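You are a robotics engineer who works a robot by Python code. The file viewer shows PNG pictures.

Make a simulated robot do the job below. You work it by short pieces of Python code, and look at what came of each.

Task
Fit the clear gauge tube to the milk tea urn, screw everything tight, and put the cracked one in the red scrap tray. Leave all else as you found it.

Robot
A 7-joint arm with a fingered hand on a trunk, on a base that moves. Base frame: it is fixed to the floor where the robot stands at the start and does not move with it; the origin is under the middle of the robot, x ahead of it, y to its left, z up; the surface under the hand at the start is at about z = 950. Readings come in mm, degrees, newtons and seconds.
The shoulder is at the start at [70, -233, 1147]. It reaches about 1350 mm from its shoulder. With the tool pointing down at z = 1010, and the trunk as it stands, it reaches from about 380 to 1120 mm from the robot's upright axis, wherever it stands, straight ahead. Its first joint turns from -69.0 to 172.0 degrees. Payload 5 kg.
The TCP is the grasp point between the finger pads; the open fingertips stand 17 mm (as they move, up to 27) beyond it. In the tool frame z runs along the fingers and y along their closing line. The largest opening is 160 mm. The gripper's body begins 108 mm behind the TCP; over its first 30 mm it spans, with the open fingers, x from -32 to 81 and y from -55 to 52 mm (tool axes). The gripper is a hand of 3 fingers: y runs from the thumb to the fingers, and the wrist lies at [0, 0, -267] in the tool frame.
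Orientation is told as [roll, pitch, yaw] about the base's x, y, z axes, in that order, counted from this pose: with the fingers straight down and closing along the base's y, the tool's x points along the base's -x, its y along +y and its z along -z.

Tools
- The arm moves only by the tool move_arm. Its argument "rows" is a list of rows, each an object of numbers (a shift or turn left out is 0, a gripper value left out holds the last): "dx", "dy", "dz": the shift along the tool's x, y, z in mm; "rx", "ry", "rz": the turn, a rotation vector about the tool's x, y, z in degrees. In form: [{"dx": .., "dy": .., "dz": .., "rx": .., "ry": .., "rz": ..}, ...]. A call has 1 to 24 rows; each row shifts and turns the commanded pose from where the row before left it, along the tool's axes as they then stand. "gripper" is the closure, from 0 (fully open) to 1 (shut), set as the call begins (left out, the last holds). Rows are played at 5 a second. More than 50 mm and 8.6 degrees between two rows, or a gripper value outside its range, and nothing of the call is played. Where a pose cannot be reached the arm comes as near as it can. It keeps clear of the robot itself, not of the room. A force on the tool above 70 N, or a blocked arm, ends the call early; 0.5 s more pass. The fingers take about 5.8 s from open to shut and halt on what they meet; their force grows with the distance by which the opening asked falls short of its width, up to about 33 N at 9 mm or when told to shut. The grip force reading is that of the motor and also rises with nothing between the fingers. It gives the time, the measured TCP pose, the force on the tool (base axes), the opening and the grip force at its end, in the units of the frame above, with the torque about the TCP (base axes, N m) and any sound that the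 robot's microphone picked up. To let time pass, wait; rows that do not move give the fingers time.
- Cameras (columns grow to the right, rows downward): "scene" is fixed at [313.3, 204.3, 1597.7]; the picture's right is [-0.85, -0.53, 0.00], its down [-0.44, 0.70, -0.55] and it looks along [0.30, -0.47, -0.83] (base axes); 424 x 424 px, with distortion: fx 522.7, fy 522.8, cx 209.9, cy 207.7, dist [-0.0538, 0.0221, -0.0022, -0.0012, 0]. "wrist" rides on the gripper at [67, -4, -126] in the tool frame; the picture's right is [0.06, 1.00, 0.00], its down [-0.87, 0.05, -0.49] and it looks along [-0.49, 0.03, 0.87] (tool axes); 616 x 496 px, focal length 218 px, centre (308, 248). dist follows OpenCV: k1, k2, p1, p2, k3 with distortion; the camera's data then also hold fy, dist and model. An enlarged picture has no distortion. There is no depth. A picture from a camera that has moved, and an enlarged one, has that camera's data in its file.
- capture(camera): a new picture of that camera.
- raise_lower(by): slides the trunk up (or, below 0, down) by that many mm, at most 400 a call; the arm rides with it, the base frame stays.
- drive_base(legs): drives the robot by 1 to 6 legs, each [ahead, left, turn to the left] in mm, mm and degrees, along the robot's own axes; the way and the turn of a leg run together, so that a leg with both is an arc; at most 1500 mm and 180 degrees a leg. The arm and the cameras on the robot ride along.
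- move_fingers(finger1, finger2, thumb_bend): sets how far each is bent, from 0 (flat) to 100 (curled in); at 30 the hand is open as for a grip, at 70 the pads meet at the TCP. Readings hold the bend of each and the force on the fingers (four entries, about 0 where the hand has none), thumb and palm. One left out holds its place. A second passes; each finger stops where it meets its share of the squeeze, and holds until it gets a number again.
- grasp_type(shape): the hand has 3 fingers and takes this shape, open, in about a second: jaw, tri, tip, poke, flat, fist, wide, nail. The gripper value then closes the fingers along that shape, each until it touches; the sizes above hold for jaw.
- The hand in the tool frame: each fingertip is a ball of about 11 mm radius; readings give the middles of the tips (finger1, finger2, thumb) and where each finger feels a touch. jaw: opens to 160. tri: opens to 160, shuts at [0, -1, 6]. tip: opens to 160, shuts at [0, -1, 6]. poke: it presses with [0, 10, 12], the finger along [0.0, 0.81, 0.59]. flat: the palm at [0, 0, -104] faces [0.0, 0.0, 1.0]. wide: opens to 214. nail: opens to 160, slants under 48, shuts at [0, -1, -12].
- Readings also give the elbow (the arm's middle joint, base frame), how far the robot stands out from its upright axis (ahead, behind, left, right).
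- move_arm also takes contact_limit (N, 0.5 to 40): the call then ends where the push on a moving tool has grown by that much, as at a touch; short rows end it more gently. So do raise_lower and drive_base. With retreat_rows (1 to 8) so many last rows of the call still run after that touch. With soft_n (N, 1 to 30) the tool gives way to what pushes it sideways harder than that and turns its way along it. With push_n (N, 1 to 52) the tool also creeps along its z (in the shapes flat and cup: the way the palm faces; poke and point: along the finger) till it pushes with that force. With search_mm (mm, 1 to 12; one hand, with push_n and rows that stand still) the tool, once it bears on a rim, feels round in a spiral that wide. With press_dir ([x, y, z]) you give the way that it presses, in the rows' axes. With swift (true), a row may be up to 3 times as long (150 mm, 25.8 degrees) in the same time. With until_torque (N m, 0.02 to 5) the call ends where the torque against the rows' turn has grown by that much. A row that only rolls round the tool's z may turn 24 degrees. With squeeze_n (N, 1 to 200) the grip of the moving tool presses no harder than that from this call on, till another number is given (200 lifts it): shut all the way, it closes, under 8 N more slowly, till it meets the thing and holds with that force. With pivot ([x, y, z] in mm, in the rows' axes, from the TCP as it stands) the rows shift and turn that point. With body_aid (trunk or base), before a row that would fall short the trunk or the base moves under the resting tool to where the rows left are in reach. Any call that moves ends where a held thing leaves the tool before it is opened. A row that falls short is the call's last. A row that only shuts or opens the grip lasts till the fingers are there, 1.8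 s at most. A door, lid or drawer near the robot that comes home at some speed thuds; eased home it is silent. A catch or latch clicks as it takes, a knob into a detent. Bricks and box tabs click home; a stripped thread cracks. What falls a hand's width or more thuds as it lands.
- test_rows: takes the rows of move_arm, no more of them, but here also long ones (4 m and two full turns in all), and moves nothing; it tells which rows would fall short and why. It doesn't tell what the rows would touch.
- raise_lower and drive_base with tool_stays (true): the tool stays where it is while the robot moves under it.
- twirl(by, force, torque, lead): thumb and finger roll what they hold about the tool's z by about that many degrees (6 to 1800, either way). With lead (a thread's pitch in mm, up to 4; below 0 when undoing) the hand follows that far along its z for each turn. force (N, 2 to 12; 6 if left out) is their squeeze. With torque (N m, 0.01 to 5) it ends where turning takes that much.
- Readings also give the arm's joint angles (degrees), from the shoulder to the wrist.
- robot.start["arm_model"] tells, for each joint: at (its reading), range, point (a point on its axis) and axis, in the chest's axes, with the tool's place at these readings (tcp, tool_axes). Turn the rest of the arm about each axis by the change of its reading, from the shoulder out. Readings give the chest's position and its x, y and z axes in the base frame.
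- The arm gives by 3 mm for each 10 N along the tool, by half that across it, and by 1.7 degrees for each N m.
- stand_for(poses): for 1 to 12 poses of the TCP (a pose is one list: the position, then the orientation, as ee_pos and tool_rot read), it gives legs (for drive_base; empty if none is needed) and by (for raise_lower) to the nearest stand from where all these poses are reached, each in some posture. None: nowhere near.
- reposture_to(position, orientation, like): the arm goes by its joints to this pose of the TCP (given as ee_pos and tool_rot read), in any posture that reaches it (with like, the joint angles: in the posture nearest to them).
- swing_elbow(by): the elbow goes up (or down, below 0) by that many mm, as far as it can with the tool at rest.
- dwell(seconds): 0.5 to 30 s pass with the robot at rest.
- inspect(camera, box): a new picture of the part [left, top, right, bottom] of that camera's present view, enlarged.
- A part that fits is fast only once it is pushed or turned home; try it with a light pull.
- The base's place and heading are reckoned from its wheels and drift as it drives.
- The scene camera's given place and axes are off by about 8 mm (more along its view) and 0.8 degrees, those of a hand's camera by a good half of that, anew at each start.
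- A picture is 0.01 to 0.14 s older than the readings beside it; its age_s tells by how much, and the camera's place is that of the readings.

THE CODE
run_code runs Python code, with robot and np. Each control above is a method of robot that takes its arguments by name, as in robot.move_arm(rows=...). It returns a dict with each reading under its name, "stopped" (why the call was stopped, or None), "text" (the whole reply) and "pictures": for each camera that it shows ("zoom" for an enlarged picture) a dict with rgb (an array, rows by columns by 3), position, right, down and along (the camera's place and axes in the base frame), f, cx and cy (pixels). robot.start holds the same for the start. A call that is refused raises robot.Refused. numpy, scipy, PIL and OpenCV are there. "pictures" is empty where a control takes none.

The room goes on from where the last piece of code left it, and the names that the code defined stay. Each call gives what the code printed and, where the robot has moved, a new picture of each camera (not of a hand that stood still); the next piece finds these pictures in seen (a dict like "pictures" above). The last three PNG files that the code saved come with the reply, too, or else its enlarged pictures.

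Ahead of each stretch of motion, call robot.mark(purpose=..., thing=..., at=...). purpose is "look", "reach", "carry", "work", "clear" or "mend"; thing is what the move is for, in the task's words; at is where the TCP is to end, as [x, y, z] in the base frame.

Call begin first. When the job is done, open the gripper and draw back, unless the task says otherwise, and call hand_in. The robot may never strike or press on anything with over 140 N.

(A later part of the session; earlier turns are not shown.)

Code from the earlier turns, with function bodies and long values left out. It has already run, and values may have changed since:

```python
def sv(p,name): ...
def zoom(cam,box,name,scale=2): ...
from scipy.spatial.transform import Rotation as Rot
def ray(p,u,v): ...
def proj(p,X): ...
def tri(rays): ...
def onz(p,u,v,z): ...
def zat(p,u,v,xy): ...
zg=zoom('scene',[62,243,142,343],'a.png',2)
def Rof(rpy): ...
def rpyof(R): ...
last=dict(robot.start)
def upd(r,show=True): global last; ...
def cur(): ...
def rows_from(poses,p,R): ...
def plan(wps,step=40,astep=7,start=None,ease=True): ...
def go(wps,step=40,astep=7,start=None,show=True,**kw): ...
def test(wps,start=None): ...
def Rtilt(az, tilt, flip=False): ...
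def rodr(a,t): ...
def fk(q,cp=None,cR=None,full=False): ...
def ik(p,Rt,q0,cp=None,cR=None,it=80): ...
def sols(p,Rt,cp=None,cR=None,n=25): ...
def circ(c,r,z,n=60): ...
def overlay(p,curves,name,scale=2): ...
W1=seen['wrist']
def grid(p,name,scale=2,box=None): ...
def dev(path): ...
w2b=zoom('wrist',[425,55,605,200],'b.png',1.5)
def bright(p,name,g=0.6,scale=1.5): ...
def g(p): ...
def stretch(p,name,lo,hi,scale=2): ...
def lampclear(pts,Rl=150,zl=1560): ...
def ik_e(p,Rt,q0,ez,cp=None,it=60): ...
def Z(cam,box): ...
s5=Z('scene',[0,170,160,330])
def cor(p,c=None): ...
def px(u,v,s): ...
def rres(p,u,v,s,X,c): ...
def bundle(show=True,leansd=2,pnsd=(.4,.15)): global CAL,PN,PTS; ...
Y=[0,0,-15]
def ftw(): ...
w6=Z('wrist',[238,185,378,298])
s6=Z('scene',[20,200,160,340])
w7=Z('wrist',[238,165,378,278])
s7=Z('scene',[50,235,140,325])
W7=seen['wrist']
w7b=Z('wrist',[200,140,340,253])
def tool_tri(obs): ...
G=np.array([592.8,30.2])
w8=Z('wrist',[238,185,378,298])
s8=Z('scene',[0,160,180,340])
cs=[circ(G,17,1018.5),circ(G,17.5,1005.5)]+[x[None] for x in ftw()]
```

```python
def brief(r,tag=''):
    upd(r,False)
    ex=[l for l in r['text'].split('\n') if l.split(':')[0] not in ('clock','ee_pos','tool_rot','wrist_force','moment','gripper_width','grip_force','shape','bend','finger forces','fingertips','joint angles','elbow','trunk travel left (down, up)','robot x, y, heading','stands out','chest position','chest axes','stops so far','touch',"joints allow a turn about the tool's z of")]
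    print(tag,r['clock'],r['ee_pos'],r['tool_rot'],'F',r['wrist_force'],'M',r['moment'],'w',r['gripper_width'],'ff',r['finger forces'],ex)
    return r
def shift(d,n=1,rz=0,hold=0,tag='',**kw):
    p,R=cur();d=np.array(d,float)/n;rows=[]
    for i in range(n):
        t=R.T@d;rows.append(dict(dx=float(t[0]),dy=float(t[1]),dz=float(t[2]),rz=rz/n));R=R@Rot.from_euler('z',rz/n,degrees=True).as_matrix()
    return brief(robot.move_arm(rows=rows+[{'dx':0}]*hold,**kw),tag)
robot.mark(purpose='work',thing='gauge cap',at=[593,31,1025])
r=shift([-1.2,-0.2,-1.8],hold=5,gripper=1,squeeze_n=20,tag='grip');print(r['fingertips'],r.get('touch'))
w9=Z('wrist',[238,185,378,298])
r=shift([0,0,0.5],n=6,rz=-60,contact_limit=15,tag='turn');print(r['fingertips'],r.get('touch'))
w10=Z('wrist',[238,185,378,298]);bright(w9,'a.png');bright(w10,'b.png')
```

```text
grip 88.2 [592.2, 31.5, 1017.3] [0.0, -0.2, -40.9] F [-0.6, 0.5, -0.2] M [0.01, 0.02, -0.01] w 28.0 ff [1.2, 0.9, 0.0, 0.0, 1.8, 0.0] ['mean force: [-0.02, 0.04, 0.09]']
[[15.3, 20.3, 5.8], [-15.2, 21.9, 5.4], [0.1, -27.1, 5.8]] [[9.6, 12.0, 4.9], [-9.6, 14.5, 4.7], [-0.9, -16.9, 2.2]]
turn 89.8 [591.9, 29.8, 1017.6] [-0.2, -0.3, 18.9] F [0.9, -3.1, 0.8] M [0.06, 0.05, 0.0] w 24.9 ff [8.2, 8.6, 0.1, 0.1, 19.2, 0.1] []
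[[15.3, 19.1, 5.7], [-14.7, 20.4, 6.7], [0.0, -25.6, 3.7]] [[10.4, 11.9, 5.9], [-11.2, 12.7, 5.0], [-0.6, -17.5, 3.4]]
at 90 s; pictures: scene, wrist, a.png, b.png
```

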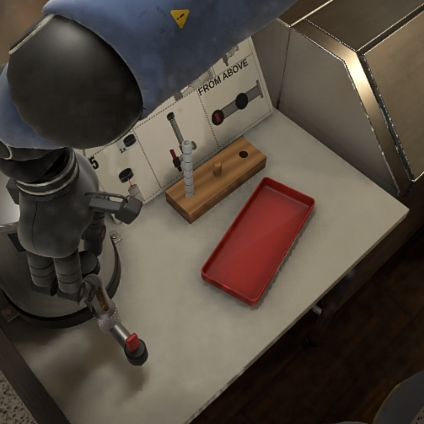

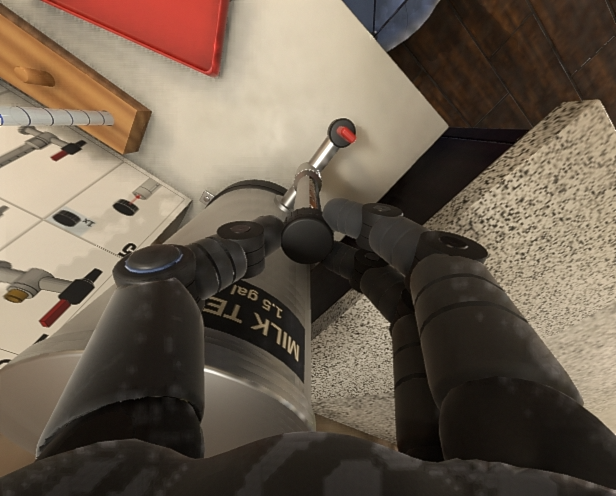

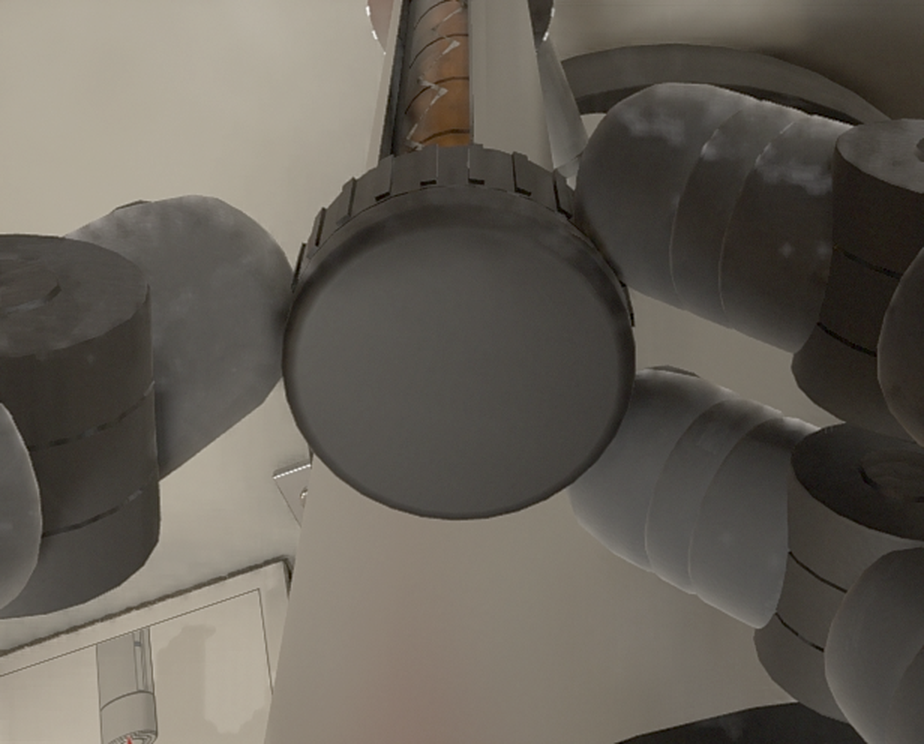

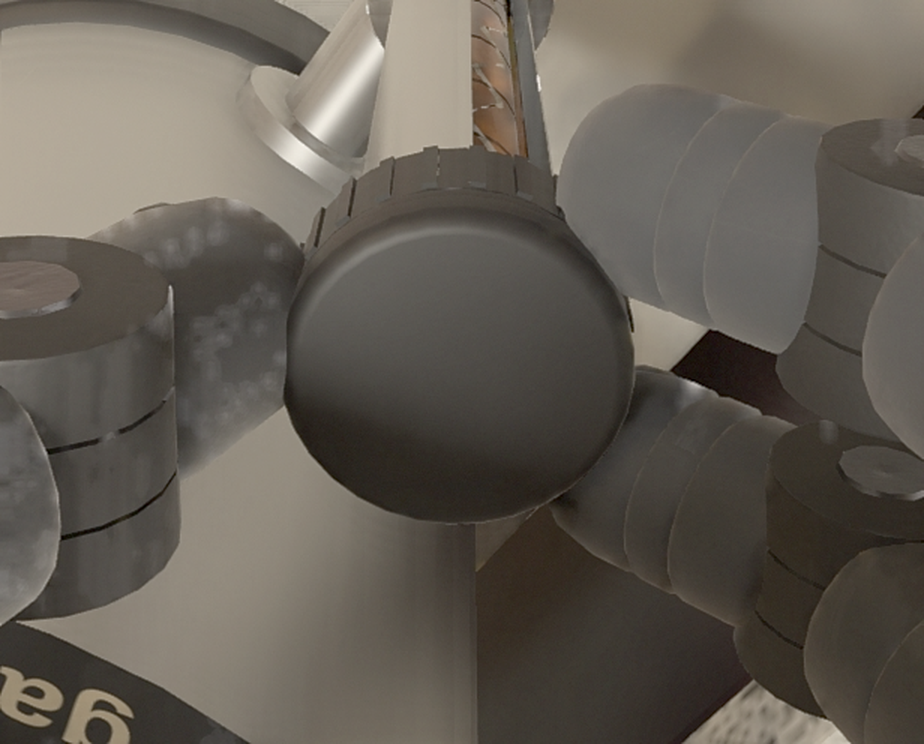

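```python
H={'dx':0}
def back(opn,rz,dz=0,wait=3,tag='back'):
    rows=[H]*wait+[dict(rz=rz/4,dz=dz/4)]*4
    return brief(robot.move_arm(rows=rows,gripper=opn),tag)
def grip(sq=20,n=4,tag='grip'):
    return brief(robot.move_arm(rows=[H]*n,gripper=1,squeeze_n=sq),tag)
def turn(rz,dz,n=4,hold=3,tag='turn',**kw):
    return brief(robot.move_arm(rows=[dict(rz=rz/n,dz=dz/n)]*n+[H]*hold,**kw),tag)
captot=112
for i in range(2):
    r=back(0.76,last['tool_rot'][2]+43,dz=0 if i==0 else 1.5)
    r=grip()
    r=turn(-64,-2);captot+=64
w11=Z('wrist',[238,185,378,298]);bright(w11,'a.png')
```

```text
back 92.5 [592.9, 31.9, 1019.1] [0.2, -0.1, -43.5] F [0.3, 0.0, 0.7] M [0.0, -0.01, -0.03] w 38.3 ff [0.0, 0.1, 0.1, 0.1, 0.1, 0.1] []
grip 94.6 [592.6, 30.2, 1018.6] [0.2, 0.1, -43.2] F [-0.8, 0.8, 0.7] M [0.01, -0.05, -0.01] w 24.4 ff [8.3, 7.0, 0.1, 0.1, 15.0, 0.0] ['mean force: [-0.35, 0.27, 0.05]']
turn 96.1 [593.4, 30.0, 1018.7] [-0.1, 0.0, 21.4] F [0.6, -2.8, -2.8] M [0.01, 0.04, -0.06] w 23.3 ff [8.2, 8.2, 0.0, 0.0, 19.2, 0.0] ['mean force: [0.08, -3.23, -2.17]']
back 99.2 [593.5, 30.1, 1019.0] [0.2, -0.1, -43.4] F [0.7, -0.5, -0.2] M [0.0, -0.03, -0.01] w 38.4 ff [0.0, 0.0, 0.1, 0.0, 0.0, 0.0] []
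grip 101.3 [593.0, 30.4, 1018.4] [0.0, -0.1, -43.2] F [0.0, -0.9, 0.7] M [0.03, -0.06, 0.01] w 24.2 ff [6.4, 7.4, 0.0, 0.0, 14.3, 0.1] ['mean force: [0.51, -0.38, -0.15]']
turn 102.9 [593.8, 30.5, 1018.9] [-0.2, -0.3, 21.0] F [2.8, -5.1, -3.5] M [0.0, 0.0, 0.02] w 23.1 ff [6.6, 8.4, 0.0, 0.0, 20.5, 0.1] ['mean force: [2.52, -4.74, -3.19]']
at 103 s; pictures: scene, wrist, a.png
```

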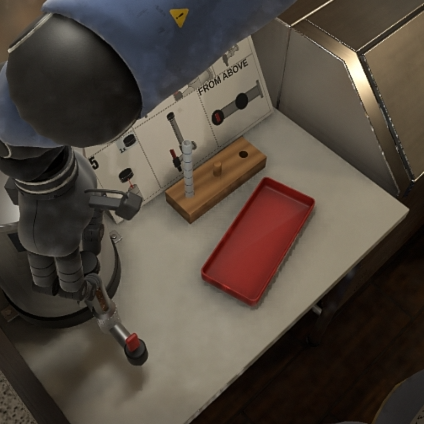

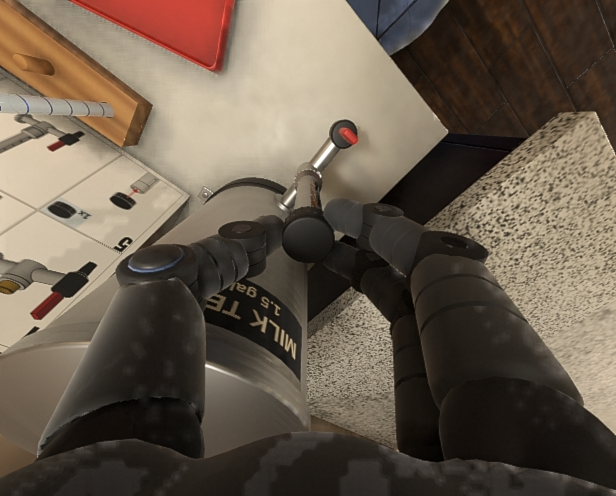

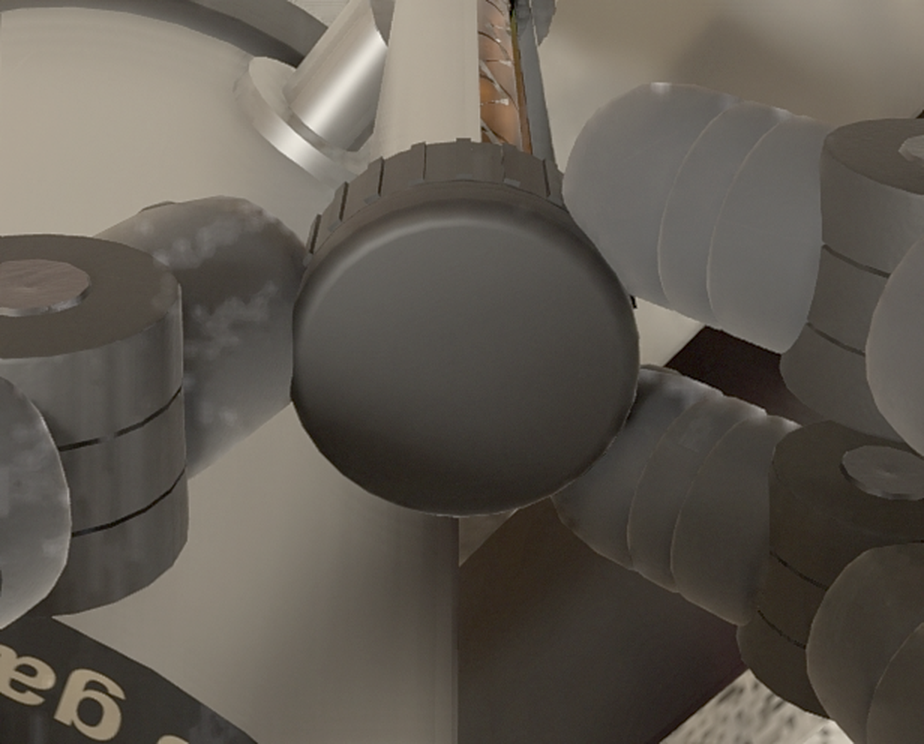

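```python
print([k for k in last if 'mean' in k])
for i in range(8):
    r=back(0.76,64,dz=1.7)
    if r['stopped']: break
    r=grip(15)
    r=turn(-64,-2.2);captot+=64
    if r['stopped'] or r['mean force'][2]>-1.0: break
print(captot)
w11=Z('wrist',[238,185,378,298]);bright(w11,'a.png')
```

```text
['mean force']
back 106.6 [592.0, 30.7, 1019.5] [0.1, -0.4, -43.4] F [0.5, 0.8, 0.3] M [-0.02, 0.01, 0.01] w 38.3 ff [0.0, 0.0, 0.1, 0.0, 0.1, 0.0] []
grip 108.7 [594.1, 30.2, 1019.6] [0.2, -0.2, -43.5] F [-1.1, -0.3, 0.0] M [0.0, 0.0, 0.01] w 24.6 ff [5.0, 5.5, 0.1, 0.0, 11.3, 0.0] ['mean force: [-0.15, -0.54, 0.19]']
turn 110.2 [593.0, 30.1, 1019.8] [0.0, -0.2, 20.7] F [1.8, -2.5, -3.2] M [-0.01, 0.02, -0.02] w 24.4 ff [5.5, 6.8, 0.0, 0.1, 14.5, 0.0] ['mean force: [2.01, -2.33, -3.36]']
back 112.9 [593.3, 30.5, 1019.7] [-0.1, -0.1, -43.7] F [0.7, -1.2, -0.2] M [0.02, -0.01, 0.0] w 38.0 ff [0.0, 0.1, 0.0, 0.0, 0.0, 0.1] []
grip 114.6 [593.2, 30.6, 1019.4] [0.0, -0.1, -43.3] F [0.3, -0.7, 0.5] M [-0.01, 0.02, -0.01] w 23.8 ff [4.6, 4.7, 0.0, 0.0, 9.9, 0.0] ['mean force: [-0.01, 0.05, 0.34]']
turn 116.1 [593.4, 29.3, 1020.9] [0.0, 0.1, 20.9] F [4.2, 0.2, -6.4] M [0.05, -0.05, -0.01] w 23.4 ff [5.2, 8.1, 0.0, 0.0, 13.4, 0.0] ['mean force: [4.23, 0.05, -5.82]']
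back 119.8 [591.8, 31.5, 1022.0] [0.1, 0.0, -43.5] F [0.4, -0.4, -0.5] M [-0.01, 0.04, 0.01] w 37.6 ff [0.0, 0.0, 0.0, 0.0, 0.0, 0.1] []
grip 121.5 [591.6, 31.9, 1020.7] [0.1, -0.1, -43.3] F [-0.4, -0.8, 0.9] M [0.0, 0.05, -0.03] w 24.5 ff [5.7, 6.6, 0.0, 0.0, 14.0, 0.0] ['mean force: [-0.63, -0.45, -0.06]']
turn 123.0 [592.6, 29.7, 1022.2] [-0.3, 0.1, 20.9] F [1.0, -2.5, -4.6] M [-0.03, 0.0, 0.0] w 23.8 ff [5.9, 6.1, 0.0, 0.0, 14.2, 0.0] ['mean force: [0.35, -2.91, -4.94]']
back 126.5 [592.7, 31.4, 1020.4] [0.3, -0.1, -43.6] F [-0.4, 0.3, -0.3] M [0.01, -0.01, -0.07] w 38.3 ff [0.0, 0.1, 0.1, 0.0, 0.0, 0.0] []
grip 128.4 [592.5, 31.4, 1020.0] [0.3, -0.1, -43.3] F [-0.9, -0.9, -0.3] M [-0.01, 0.0, 0.02] w 24.5 ff [3.7, 4.8, 0.0, 0.1, 9.8, 0.1] ['mean force: [-0.28, -0.31, 0.29]']
turn 129.9 [593.3, 30.9, 1021.7] [-0.4, -0.1, 20.5] F [-0.1, -2.1, -3.8] M [-0.02, 0.01, -0.01] w 24.0 ff [5.6, 7.0, 0.0, 0.0, 14.1, 0.0] ['mean force: [0.41, -2.81, -5.08]']
back 133.6 [592.1, 30.3, 1023.1] [0.1, -0.3, -43.4] F [-0.4, -1.3, 0.1] M [0.01, -0.02, 0.03] w 37.9 ff [0.0, 0.0, 0.1, 0.1, 0.1, 0.0] []
grip 135.6 [592.1, 30.1, 1022.7] [0.1, -0.2, -43.2] F [0.3, -0.5, -0.6] M [-0.02, -0.02, 0.01] w 25.1 ff [3.7, 4.4, 0.1, 0.0, 8.3, 0.0] ['mean force: [0.15, 0.06, -0.04]']
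turn 137.0 [593.3, 30.9, 1023.4] [-0.1, 0.0, 20.8] F [0.7, -2.7, -6.0] M [-0.06, -0.04, -0.01] w 24.3 ff [5.7, 6.9, 0.0, 0.0, 14.2, 0.1] ['mean force: [1.18, -3.02, -5.31]']
back 140.9 [591.3, 31.3, 1023.5] [0.2, -0.3, -43.5] F [-0.8, 0.5, -0.7] M [0.0, 0.01, 0.02] w 39.1 ff [0.0, 0.0, 0.0, 0.0, 0.0, 0.0] []
grip 142.9 [591.3, 31.4, 1023.0] [0.2, -0.3, -43.2] F [-0.5, 0.4, -0.1] M [-0.02, 0.01, -0.03] w 25.6 ff [3.9, 5.2, 0.0, 0.0, 8.9, 0.0] ['mean force: [0.1, 0.35, 0.26]']
turn 144.4 [591.2, 30.2, 1024.5] [-0.1, -0.1, 20.8] F [0.5, -1.3, -5.4] M [0.04, -0.01, -0.01] w 24.4 ff [5.1, 6.7, 0.0, 0.0, 13.5, 0.0] ['mean force: [0.72, -1.44, -4.92]']
back 148.5 [592.5, 29.8, 1022.6] [0.2, 0.0, -43.3] F [-0.4, -0.3, 0.0] M [-0.06, -0.02, 0.0] w 38.2 ff [0.0, 0.0, 0.0, 0.0, 0.0, 0.1] []
grip 150.2 [592.5, 29.6, 1022.4] [0.2, 0.0, -43.3] F [-0.7, -0.3, -0.1] M [-0.02, 0.01, 0.01] w 25.1 ff [3.7, 4.5, 0.1, 0.1, 9.1, 0.0] ['mean force: [-0.14, -0.23, 0.17]']
turn 151.7 [594.4, 29.4, 1022.9] [0.0, 0.1, 20.7] F [0.4, -2.4, -1.2] M [-0.01, 0.01, 0.0] w 25.2 ff [6.0, 6.3, 0.0, 0.0, 14.1, 0.0] ['mean force: [-0.24, -1.97, -1.84]']
back 154.4 [592.8, 29.9, 1025.1] [-0.1, -0.2, -43.5] F [0.0, 0.5, -0.3] M [0.04, -0.02, -0.01] w 37.6 ff [0.0, 0.1, 0.0, 0.0, 0.1, 0.0] []
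grip 156.2 [592.7, 29.6, 1024.6] [0.0, -0.2, -43.3] F [-1.5, -1.1, 0.0] M [-0.02, -0.02, 0.02] w 24.5 ff [6.2, 6.7, 0.0, 0.0, 14.8, 0.0] ['mean force: [-0.61, -0.68, 0.23]']
turn 157.7 [592.7, 30.4, 1024.4] [-0.4, -0.4, 20.7] F [3.8, -2.9, -4.1] M [0.0, 0.03, -0.02] w 23.7 ff [5.6, 6.5, 0.0, 0.1, 14.6, 0.0] ['mean force: [3.99, -2.65, -2.76]']
752
at 158 s; pictures: scene, wrist, a.png
```

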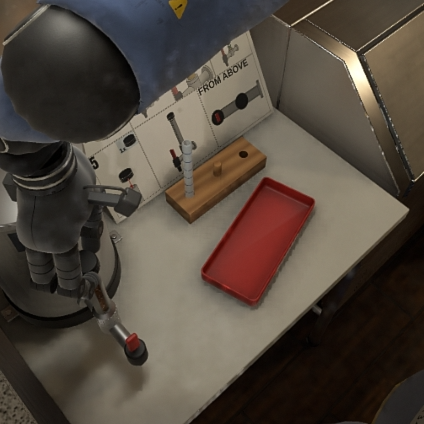

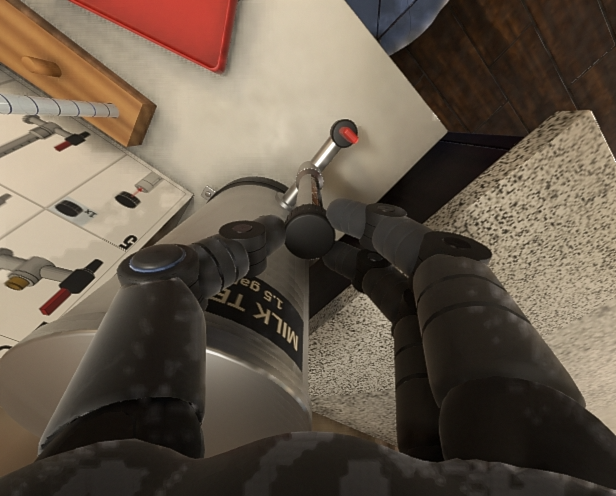

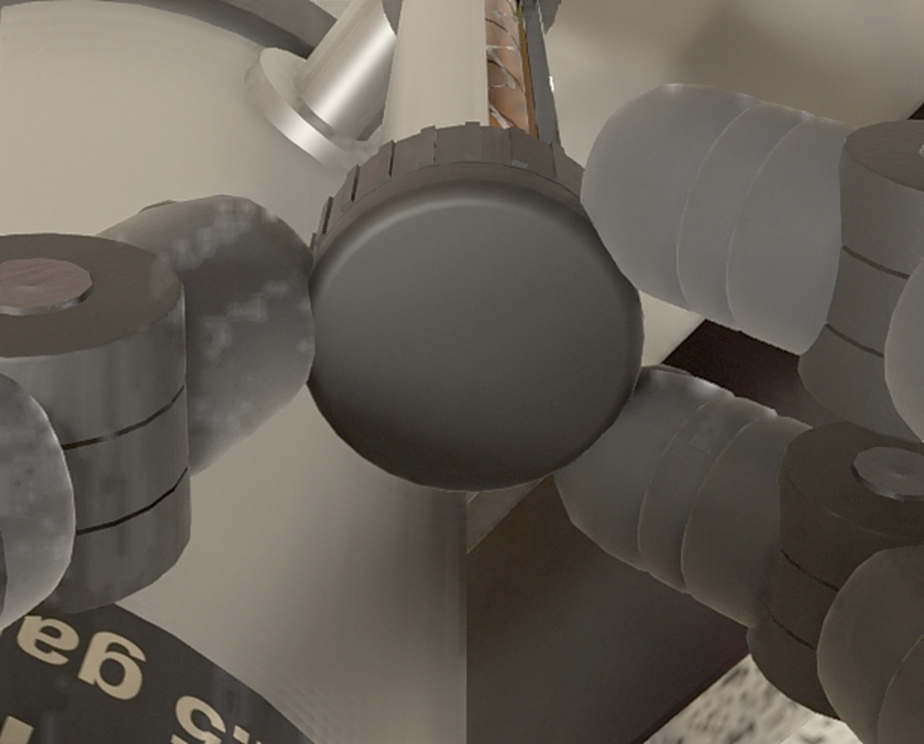

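```python
s11=Z('scene',[50,235,140,325])
cs=[circ(G,17,1018.5),circ(G,17.5,1005.5)]+[x[None] for x in ftw()]
def br(p,g=0.55):
    q=dict(p);q['rgb']=(255*(p['rgb']/255.)**g).astype(np.uint8);return q
overlay(br(cor(w11)),cs,'a.png',1.5);bright(s11,'b.png',0.5,2)
zg['cam']='scene'
overlay(br(cor(w10)),cs[:2],'c.png',1.5);print(last['touch'],last['fingertips'])
```

```text
[[10.0, 15.0, 6.6], [-9.7, 15.3, 5.3], [0.0, -16.2, 5.2]] [[14.7, 21.1, 6.5], [-14.7, 20.7, 6.2], [-0.3, -25.2, 5.1]]
at 158 s; pictures: a.png, b.png, c.png
```

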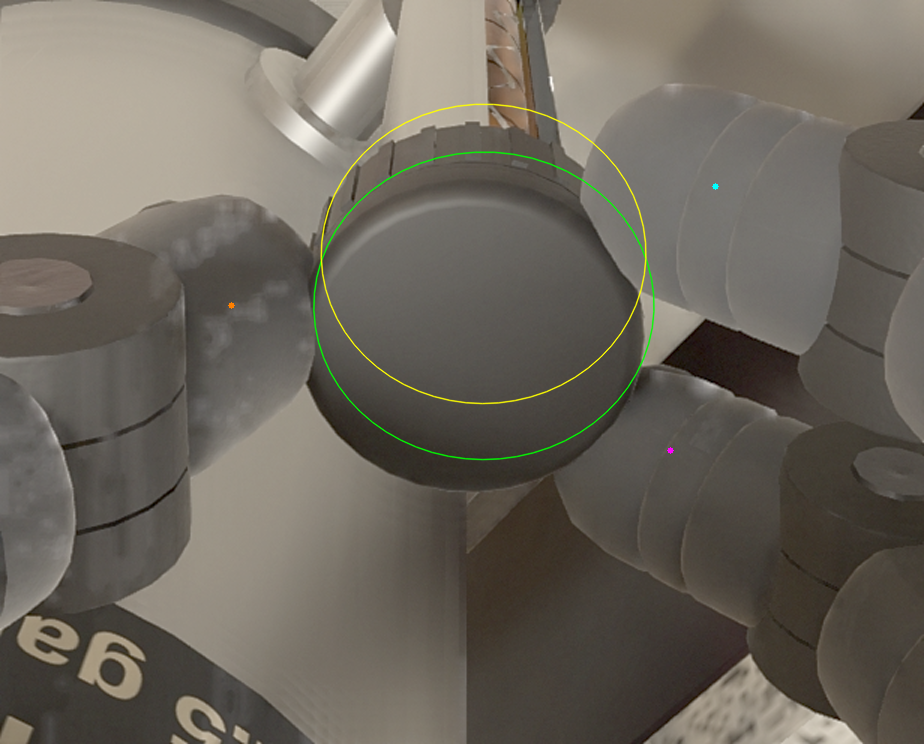

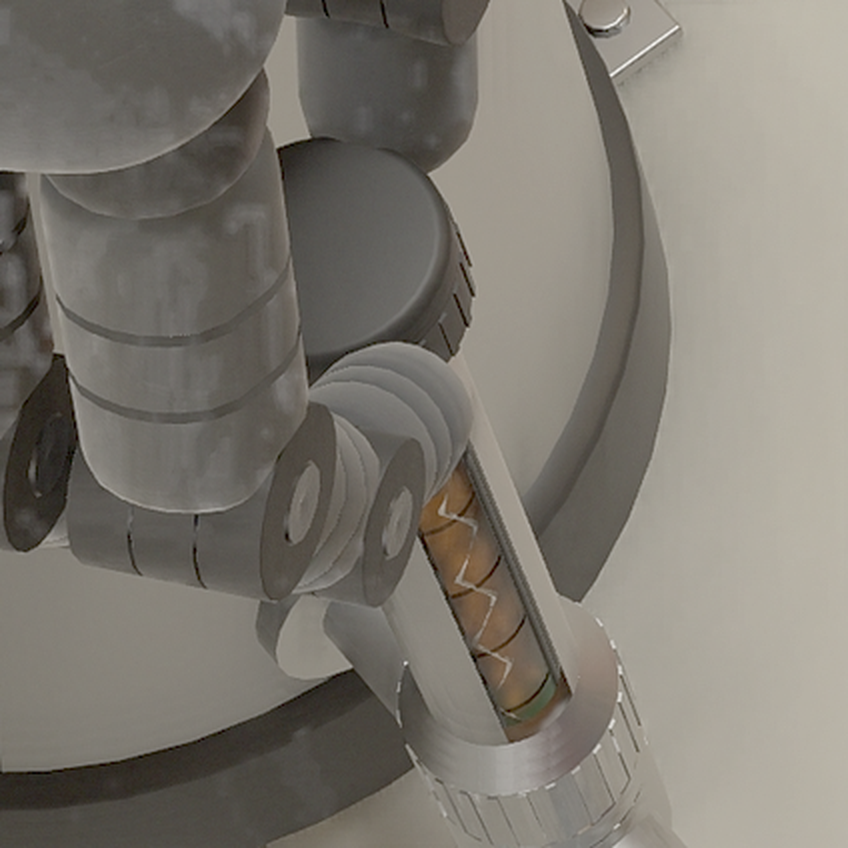

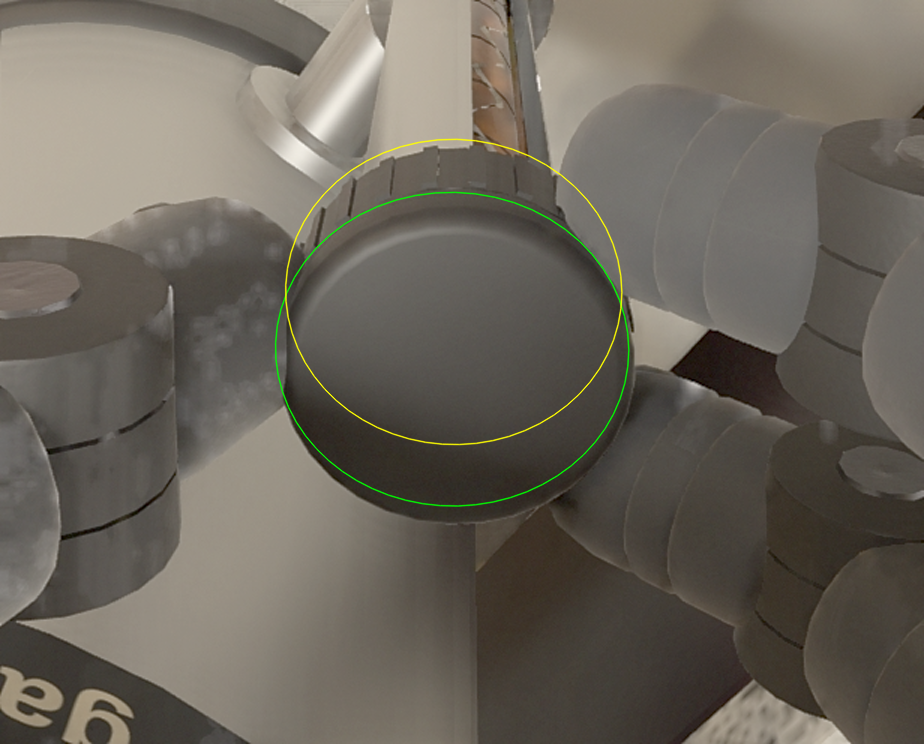

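```python
r=shift([0.6,-0.4,0.0],n=1,hold=2,tag='centre')
r=shift([0,0,3],n=3,hold=3,contact_limit=7,tag='pull')
s12=Z('scene',[50,235,140,325]);bright(s12,'b.png',0.5,2);print(last.get('touch'),last['fingertips'])
```

```text
centre 158.4 [593.0, 30.4, 1024.5] [-0.3, -0.3, 20.5] F [-0.1, -2.3, -3.2] M [-0.05, -0.02, 0.03] w 23.7 ff [6.5, 6.0, 0.1, 0.0, 13.9, 0.0] ['mean force: [0.86, -1.74, -3.8]']
pull 159.8 [595.0, 29.7, 1025.9] [-0.2, -0.3, 20.4] F [-0.5, -1.9, -9.8] M [-0.02, -0.02, -0.04] w 23.6 ff [6.0, 5.4, 0.1, 0.0, 12.8, 0.1] ['mean force: [0.56, -2.17, -9.38]']
[[10.1, 14.8, 5.4], [-9.6, 15.3, 6.8], [0.6, -16.7, 4.8]] [[14.7, 21.1, 6.5], [-14.7, 20.7, 6.2], [-0.3, -25.2, 5.1]]
at 160 s; pictures: scene, wrist, b.png
```

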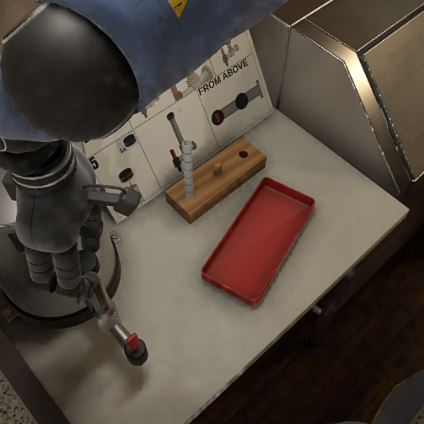

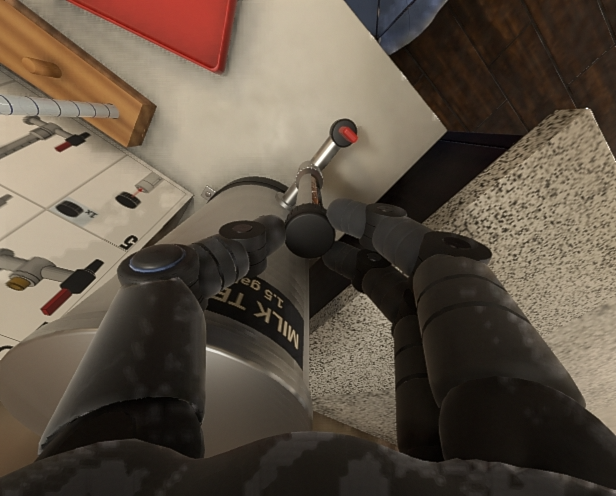

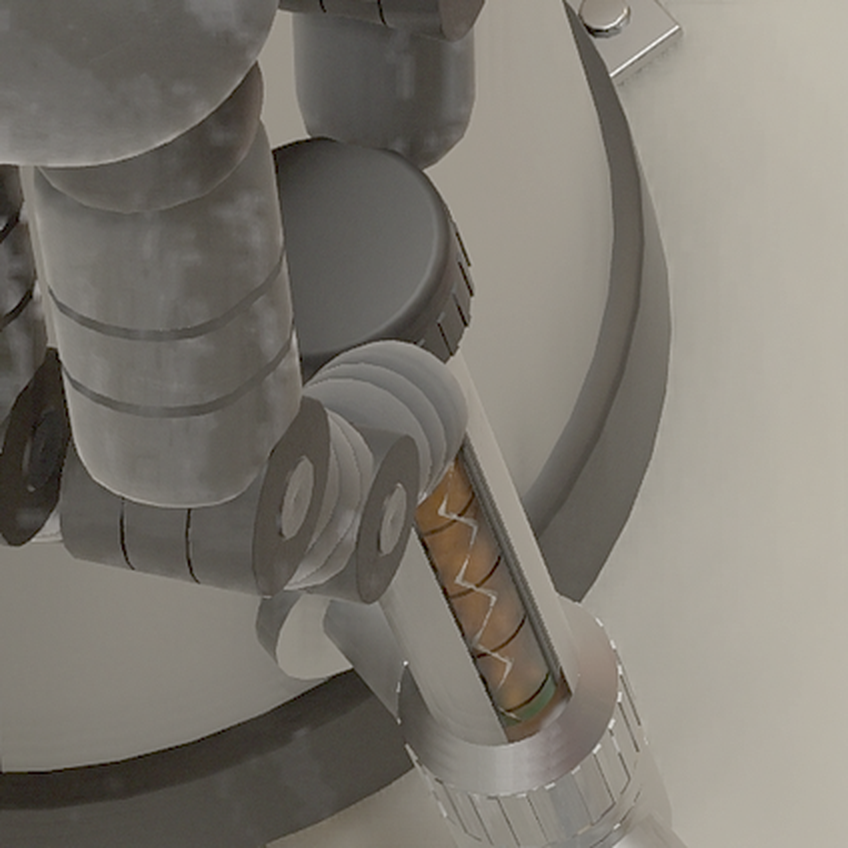

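```python
def capedge(s):
    g=s['rgb'].astype(float).mean(2)
    out=[]
    for u in (143,146):
        col=g[50:90,u];d=-np.diff(col);k=np.argmax(d);w=d[k-1:k+2].clip(0);out.append(50+k+0.5+(w[2]-w[0])/w.sum())
    return np.mean(out)
print(capedge(s7),capedge(s11),capedge(s12))
CS=[]
for i in range(6):
    r=back(0.76,64,dz=8 if i==0 else 2.5)
    if r['stopped']: break
    r=grip(15)
    r=turn(-64,-2.75);captot+=64
    s=Z('scene',[50,235,140,325]);CS.append(s);print('   edge',capedge(s),captot)
    if r['stopped'] or r['mean force'][2]>-1.2: break
w11=Z('wrist',[238,185,378,298]);bright(w11,'a.png');bright(s,'b.png',0.5,2)
```

```text
76.54017094017095 71.29146012337519 70.88264716693797
back 163.9 [593.3, 28.5, 1022.2] [0.1, -0.2, -43.2] F [-0.5, 0.4, 0.9] M [0.03, 0.02, 0.01] w 38.1 ff [0.0, 0.0, 0.0, 0.0, 0.0, 0.0] []
grip 165.8 [593.7, 28.9, 1021.7] [0.1, -0.1, -43.3] F [0.0, 0.5, 0.8] M [0.03, -0.03, 0.02] w 24.1 ff [4.0, 4.7, 0.1, 0.0, 8.7, 0.1] ['mean force: [0.39, 0.04, -0.06]']
turn 167.3 [594.2, 30.3, 1022.1] [0.1, -0.3, 20.6] F [2.2, 0.8, -6.4] M [0.07, 0.02, -0.02] w 24.1 ff [5.6, 7.4, 0.0, 0.1, 12.5, 0.1] ['mean force: [1.87, 0.57, -5.44]']
   edge 70.31738754444002 816
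back 170.8 [594.0, 28.5, 1022.0] [0.2, 0.1, -43.6] F [0.6, 0.0, -1.1] M [-0.02, 0.01, 0.02] w 38.7 ff [0.0, 0.0, 0.0, 0.1, 0.1, 0.0] []
grip 173.8 [594.3, 29.0, 1021.5] [0.1, -0.4, -43.5] F [2.5, -0.1, -0.6] M [0.01, -0.06, 0.0] w 23.1 ff [6.4, 7.1, 0.0, 0.0, 13.5, 0.1] ['mean force: [0.14, -0.04, 0.07]']
turn 175.2 [594.9, 31.0, 1023.2] [0.0, -0.1, 20.6] F [3.9, -0.3, -9.3] M [0.03, -0.04, -0.04] w 22.7 ff [5.6, 7.6, 0.1, 0.0, 13.4, 0.0] ['mean force: [3.87, 0.04, -8.61]']
   edge 69.78758529295663 880
back 178.9 [593.0, 29.4, 1024.1] [0.1, -0.2, -43.5] F [0.0, 0.3, 0.0] M [0.02, 0.0, 0.0] w 37.8 ff [0.0, 0.0, 0.1, 0.0, 0.0, 0.0] []
grip 180.8 [593.4, 29.1, 1021.9] [0.0, 0.0, -43.4] F [-1.3, -0.8, -0.2] M [0.01, 0.07, 0.01] w 24.8 ff [5.7, 5.3, 0.0, 0.2, 14.1, 0.1] ['mean force: [-0.3, -0.83, -0.03]']
turn 182.2 [593.5, 29.6, 1023.6] [0.0, 0.0, 20.7] F [1.4, -2.2, -5.7] M [0.01, 0.0, -0.02] w 24.2 ff [5.2, 5.7, 0.1, 0.0, 13.7, 0.0] ['mean force: [1.13, -2.92, -5.51]']
   edge 69.471083172147 944
back 185.7 [593.2, 30.8, 1023.2] [0.2, -0.2, -43.5] F [0.6, 0.3, -1.0] M [0.0, 0.01, 0.01] w 38.6 ff [0.0, 0.0, 0.0, 0.0, 0.1, 0.1] []
grip 187.4 [593.6, 30.8, 1023.7] [0.3, -0.1, -43.3] F [-2.5, -1.0, -0.4] M [0.02, -0.01, -0.01] w 25.2 ff [5.6, 5.5, 0.1, 0.0, 13.7, 0.0] ['mean force: [-0.89, -0.6, 0.02]']
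turn 188.9 [593.3, 30.5, 1025.2] [0.0, -0.2, 20.8] F [3.1, -1.9, -0.6] M [-0.04, 0.0, 0.0] w 25.0 ff [5.3, 6.4, 0.0, 0.0, 13.5, 0.1] ['mean force: [1.97, -2.19, -0.37]']
   edge 69.03198414323748 1008
at 189 s; pictures: scene, wrist, a.png, b.png
```

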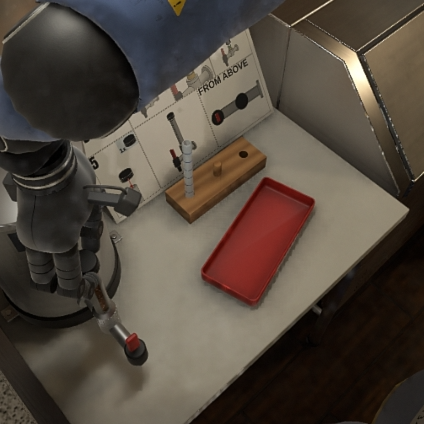

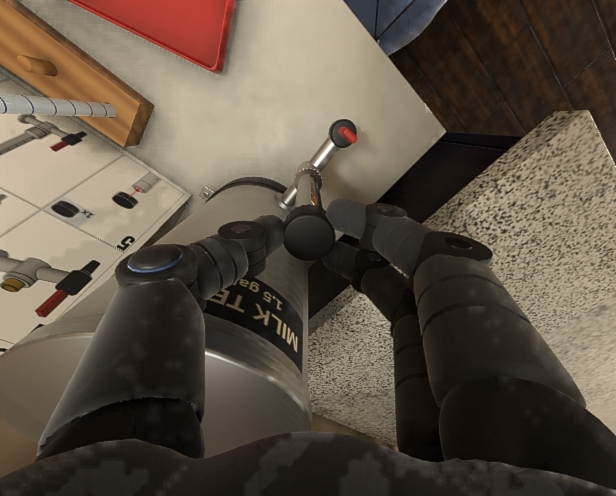

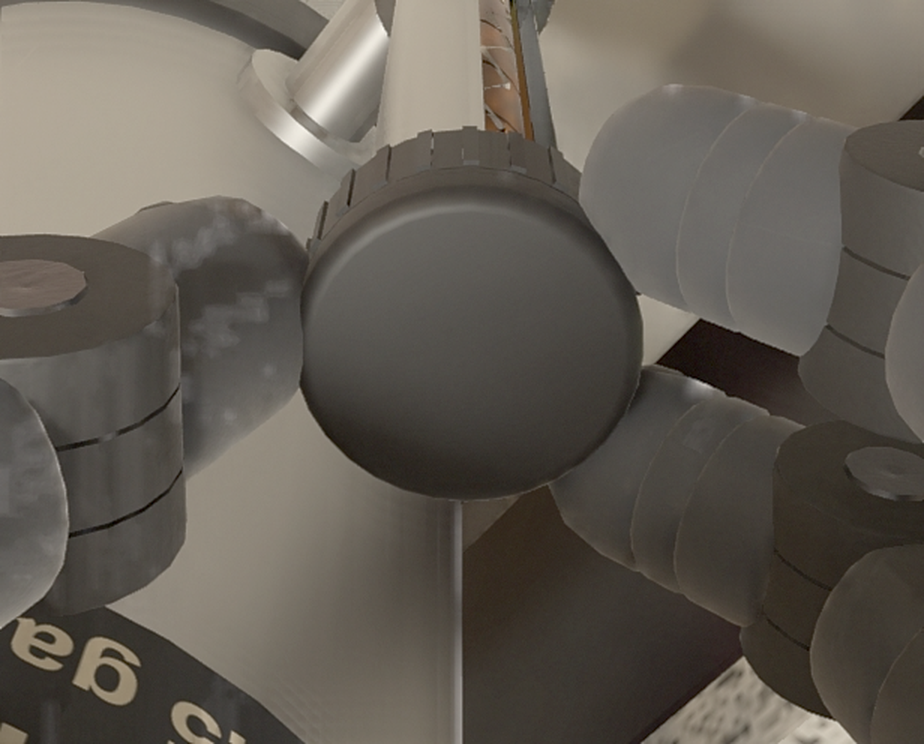

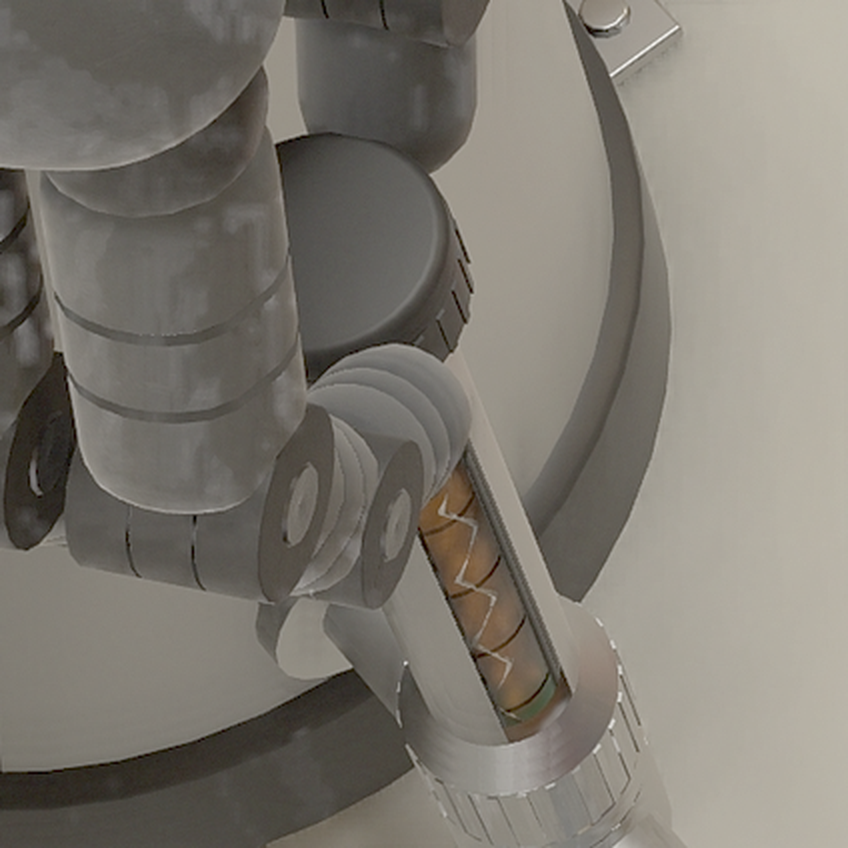

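```python
r=shift([0,0,3],n=2,hold=3,contact_limit=6,tag='pull')
s=Z('scene',[50,235,140,325]);print(capedge(s));bright(s,'b.png',0.5,1)
```

```text
pull 190.1 [593.5, 29.8, 1024.3] [0.0, -0.2, 20.7] F [1.9, -1.5, -4.6] M [-0.04, -0.01, -0.01] w 24.7 ff [5.2, 6.3, 0.0, 0.0, 12.4, 0.1] ['mean force: [2.19, -1.3, -5.25]']
69.01281712473573
at 190 s; pictures: scene, wrist, b.png
```

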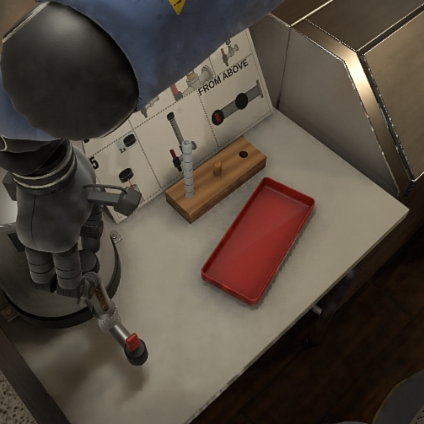

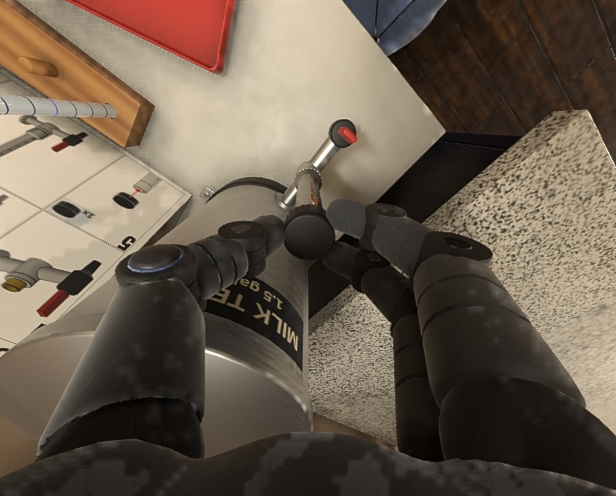

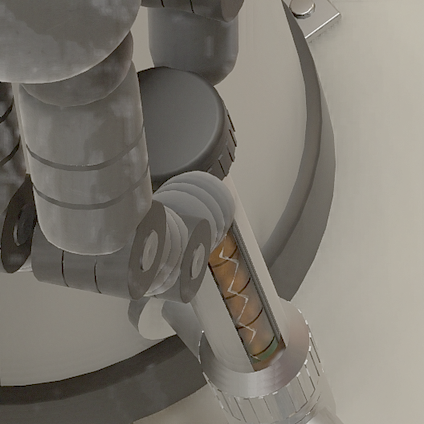

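```python
e0=capedge(s)
for i in range(10):
    r=back(0.76,64,dz=6 if i==0 else 2.75)
    if r['stopped']: break
    r=grip(15)
    r=turn(-64,-3);captot+=64
    s=Z('scene',[50,235,140,325]);e=capedge(s);print('   edge',e,captot)
    if r['stopped'] or e0-e>1.3 or e0-e<0.1: break
    e0=e
w11=Z('wrist',[238,185,378,298]);bright(w11,'a.png');bright(s,'b.png',0.5,2)
```

```text
back 193.7 [593.3, 30.6, 1023.0] [-0.1, -0.1, -43.7] F [-0.1, 0.3, -0.3] M [-0.02, -0.05, -0.01] w 38.5 ff [0.0, 0.0, 0.0, 0.0, 0.0, 0.0] []
grip 195.7 [593.8, 30.0, 1021.8] [0.0, -0.2, -43.5] F [-0.9, -0.6, 0.1] M [-0.03, 0.0, 0.0] w 25.2 ff [4.1, 4.7, 0.0, 0.0, 9.5, 0.1] ['mean force: [-0.43, 0.15, 0.19]']
turn 197.2 [592.6, 30.3, 1026.6] [-0.1, -0.1, 20.5] F [0.4, -0.9, 0.6] M [0.01, 0.02, 0.06] w 24.0 ff [4.8, 6.2, 0.0, 0.0, 10.7, 0.0] ['mean force: [0.45, -0.07, -0.23]']
   edge 61.33231768734891 1072
at 197 s; pictures: scene, wrist, a.png, b.png
```

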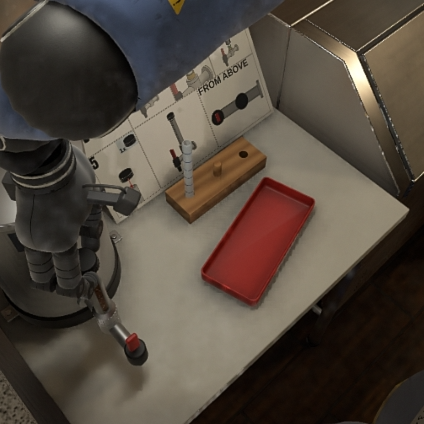

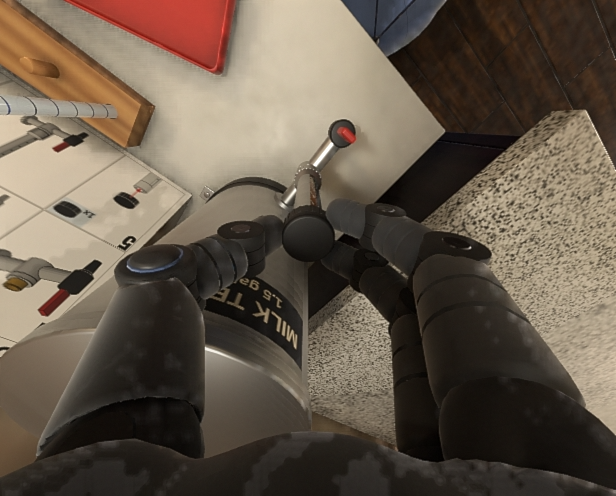

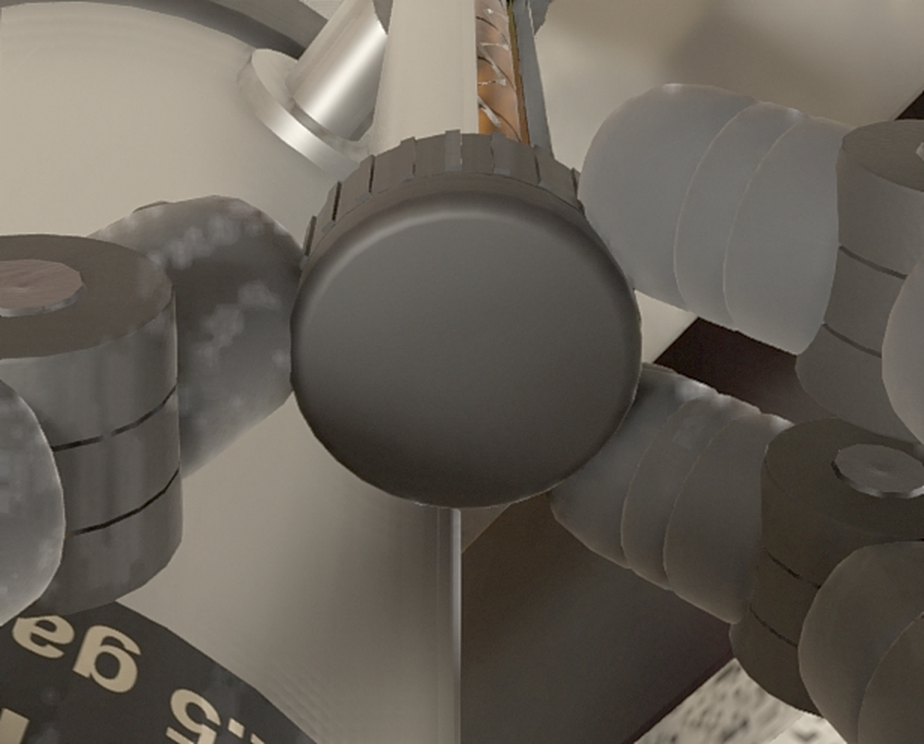

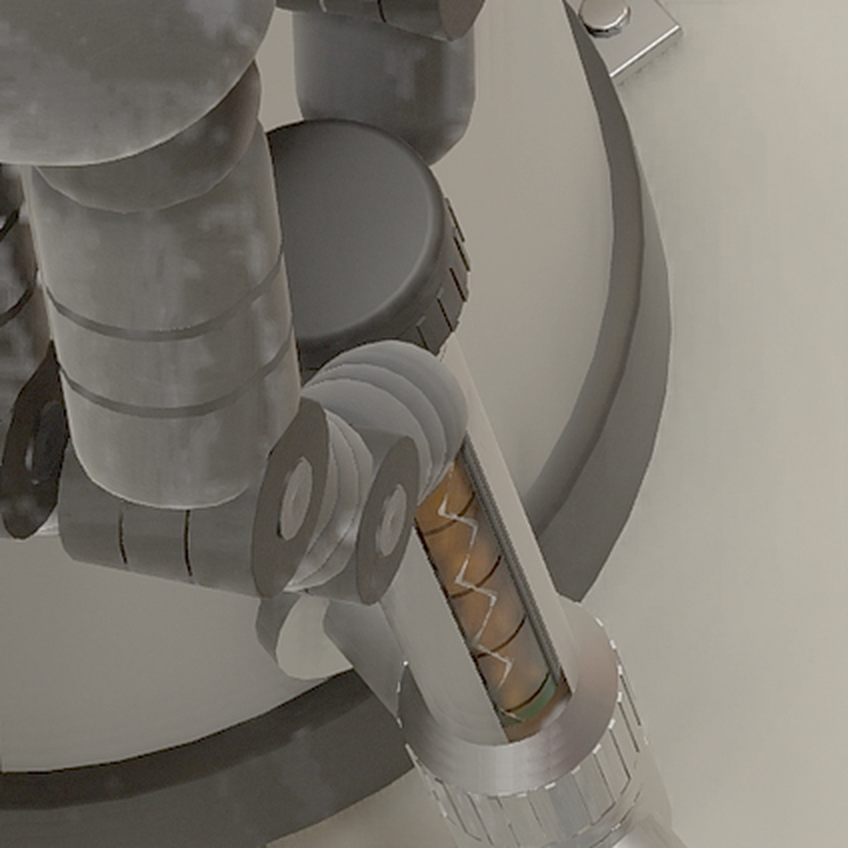

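```python
CAPFREE=(cur(),np.array(last['fingertips']));wcap0=w11
robot.mark(purpose='carry',thing='gauge cap',at=[562,-88,780])
r=shift([0,0,22],n=4,contact_limit=8,tag='lift')
assert not r['stopped']
_=test([((562,-88,1040),Y),((562,-88,779),Y)])
r=go([((570,-20,1052),[0,0,0]),((562,-80,1035),[0,0,-12]),((562,-88,985),Y)],step=28,astep=8)
w12=Z('wrist',[450,170,616,304]);s12=Z('scene',[55,240,130,315]);bright(w12,'a.png');bright(s12,'b.png',0.7,2)
```

```text
lift 198.5 [592.7, 29.6, 1048.8] [-0.1, -0.1, 20.5] F [0.1, -0.2, 0.4] M [0.0, 0.02, -0.03] w 24.0 ff [4.6, 6.2, 0.1, 0.0, 10.5, 0.0] []
every row is in reach
fingertips at the last pose, as now bent (base frame): [[554.0, -64.0, 772.0], [583.0, -72.0, 773.0], [557.0, -113.0, 774.0]]
{'stopped': None, 'clock': 200.6, 'ee_pos': [562.0, -86.7, 987.0], 'tool_rot': [0.0, -0.2, -14.9], 'wrist_force': [0.5, -1.5, 0.8], 'moment': [0.0, 0.0, -0.01], 'gripper_width': 25.0, 'grip_force': 10.5, 'fingertips': [[14.6, 20.4, 5.7], [-16.2, 20.7, 6.8], [0.7, -25.9, 4.9]], 'finger forces': [4.4, 5.7, 0.0, 0.0, 9.7, 0.1], 'joint angles': [146.3, 29.3, -115.0, 122.9, -67.8, 42.6, 106.1]}
  | touch: [[10.2, 14.5, 6.2], [-10.1, 13.3, 5.4], [-1.1, -16.5, 3.6]] | joints allow a turn about the tool's z of: [60.0, -280.0] | stops so far: 1
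at 201 s; pictures: scene, wrist, a.png, b.png
```

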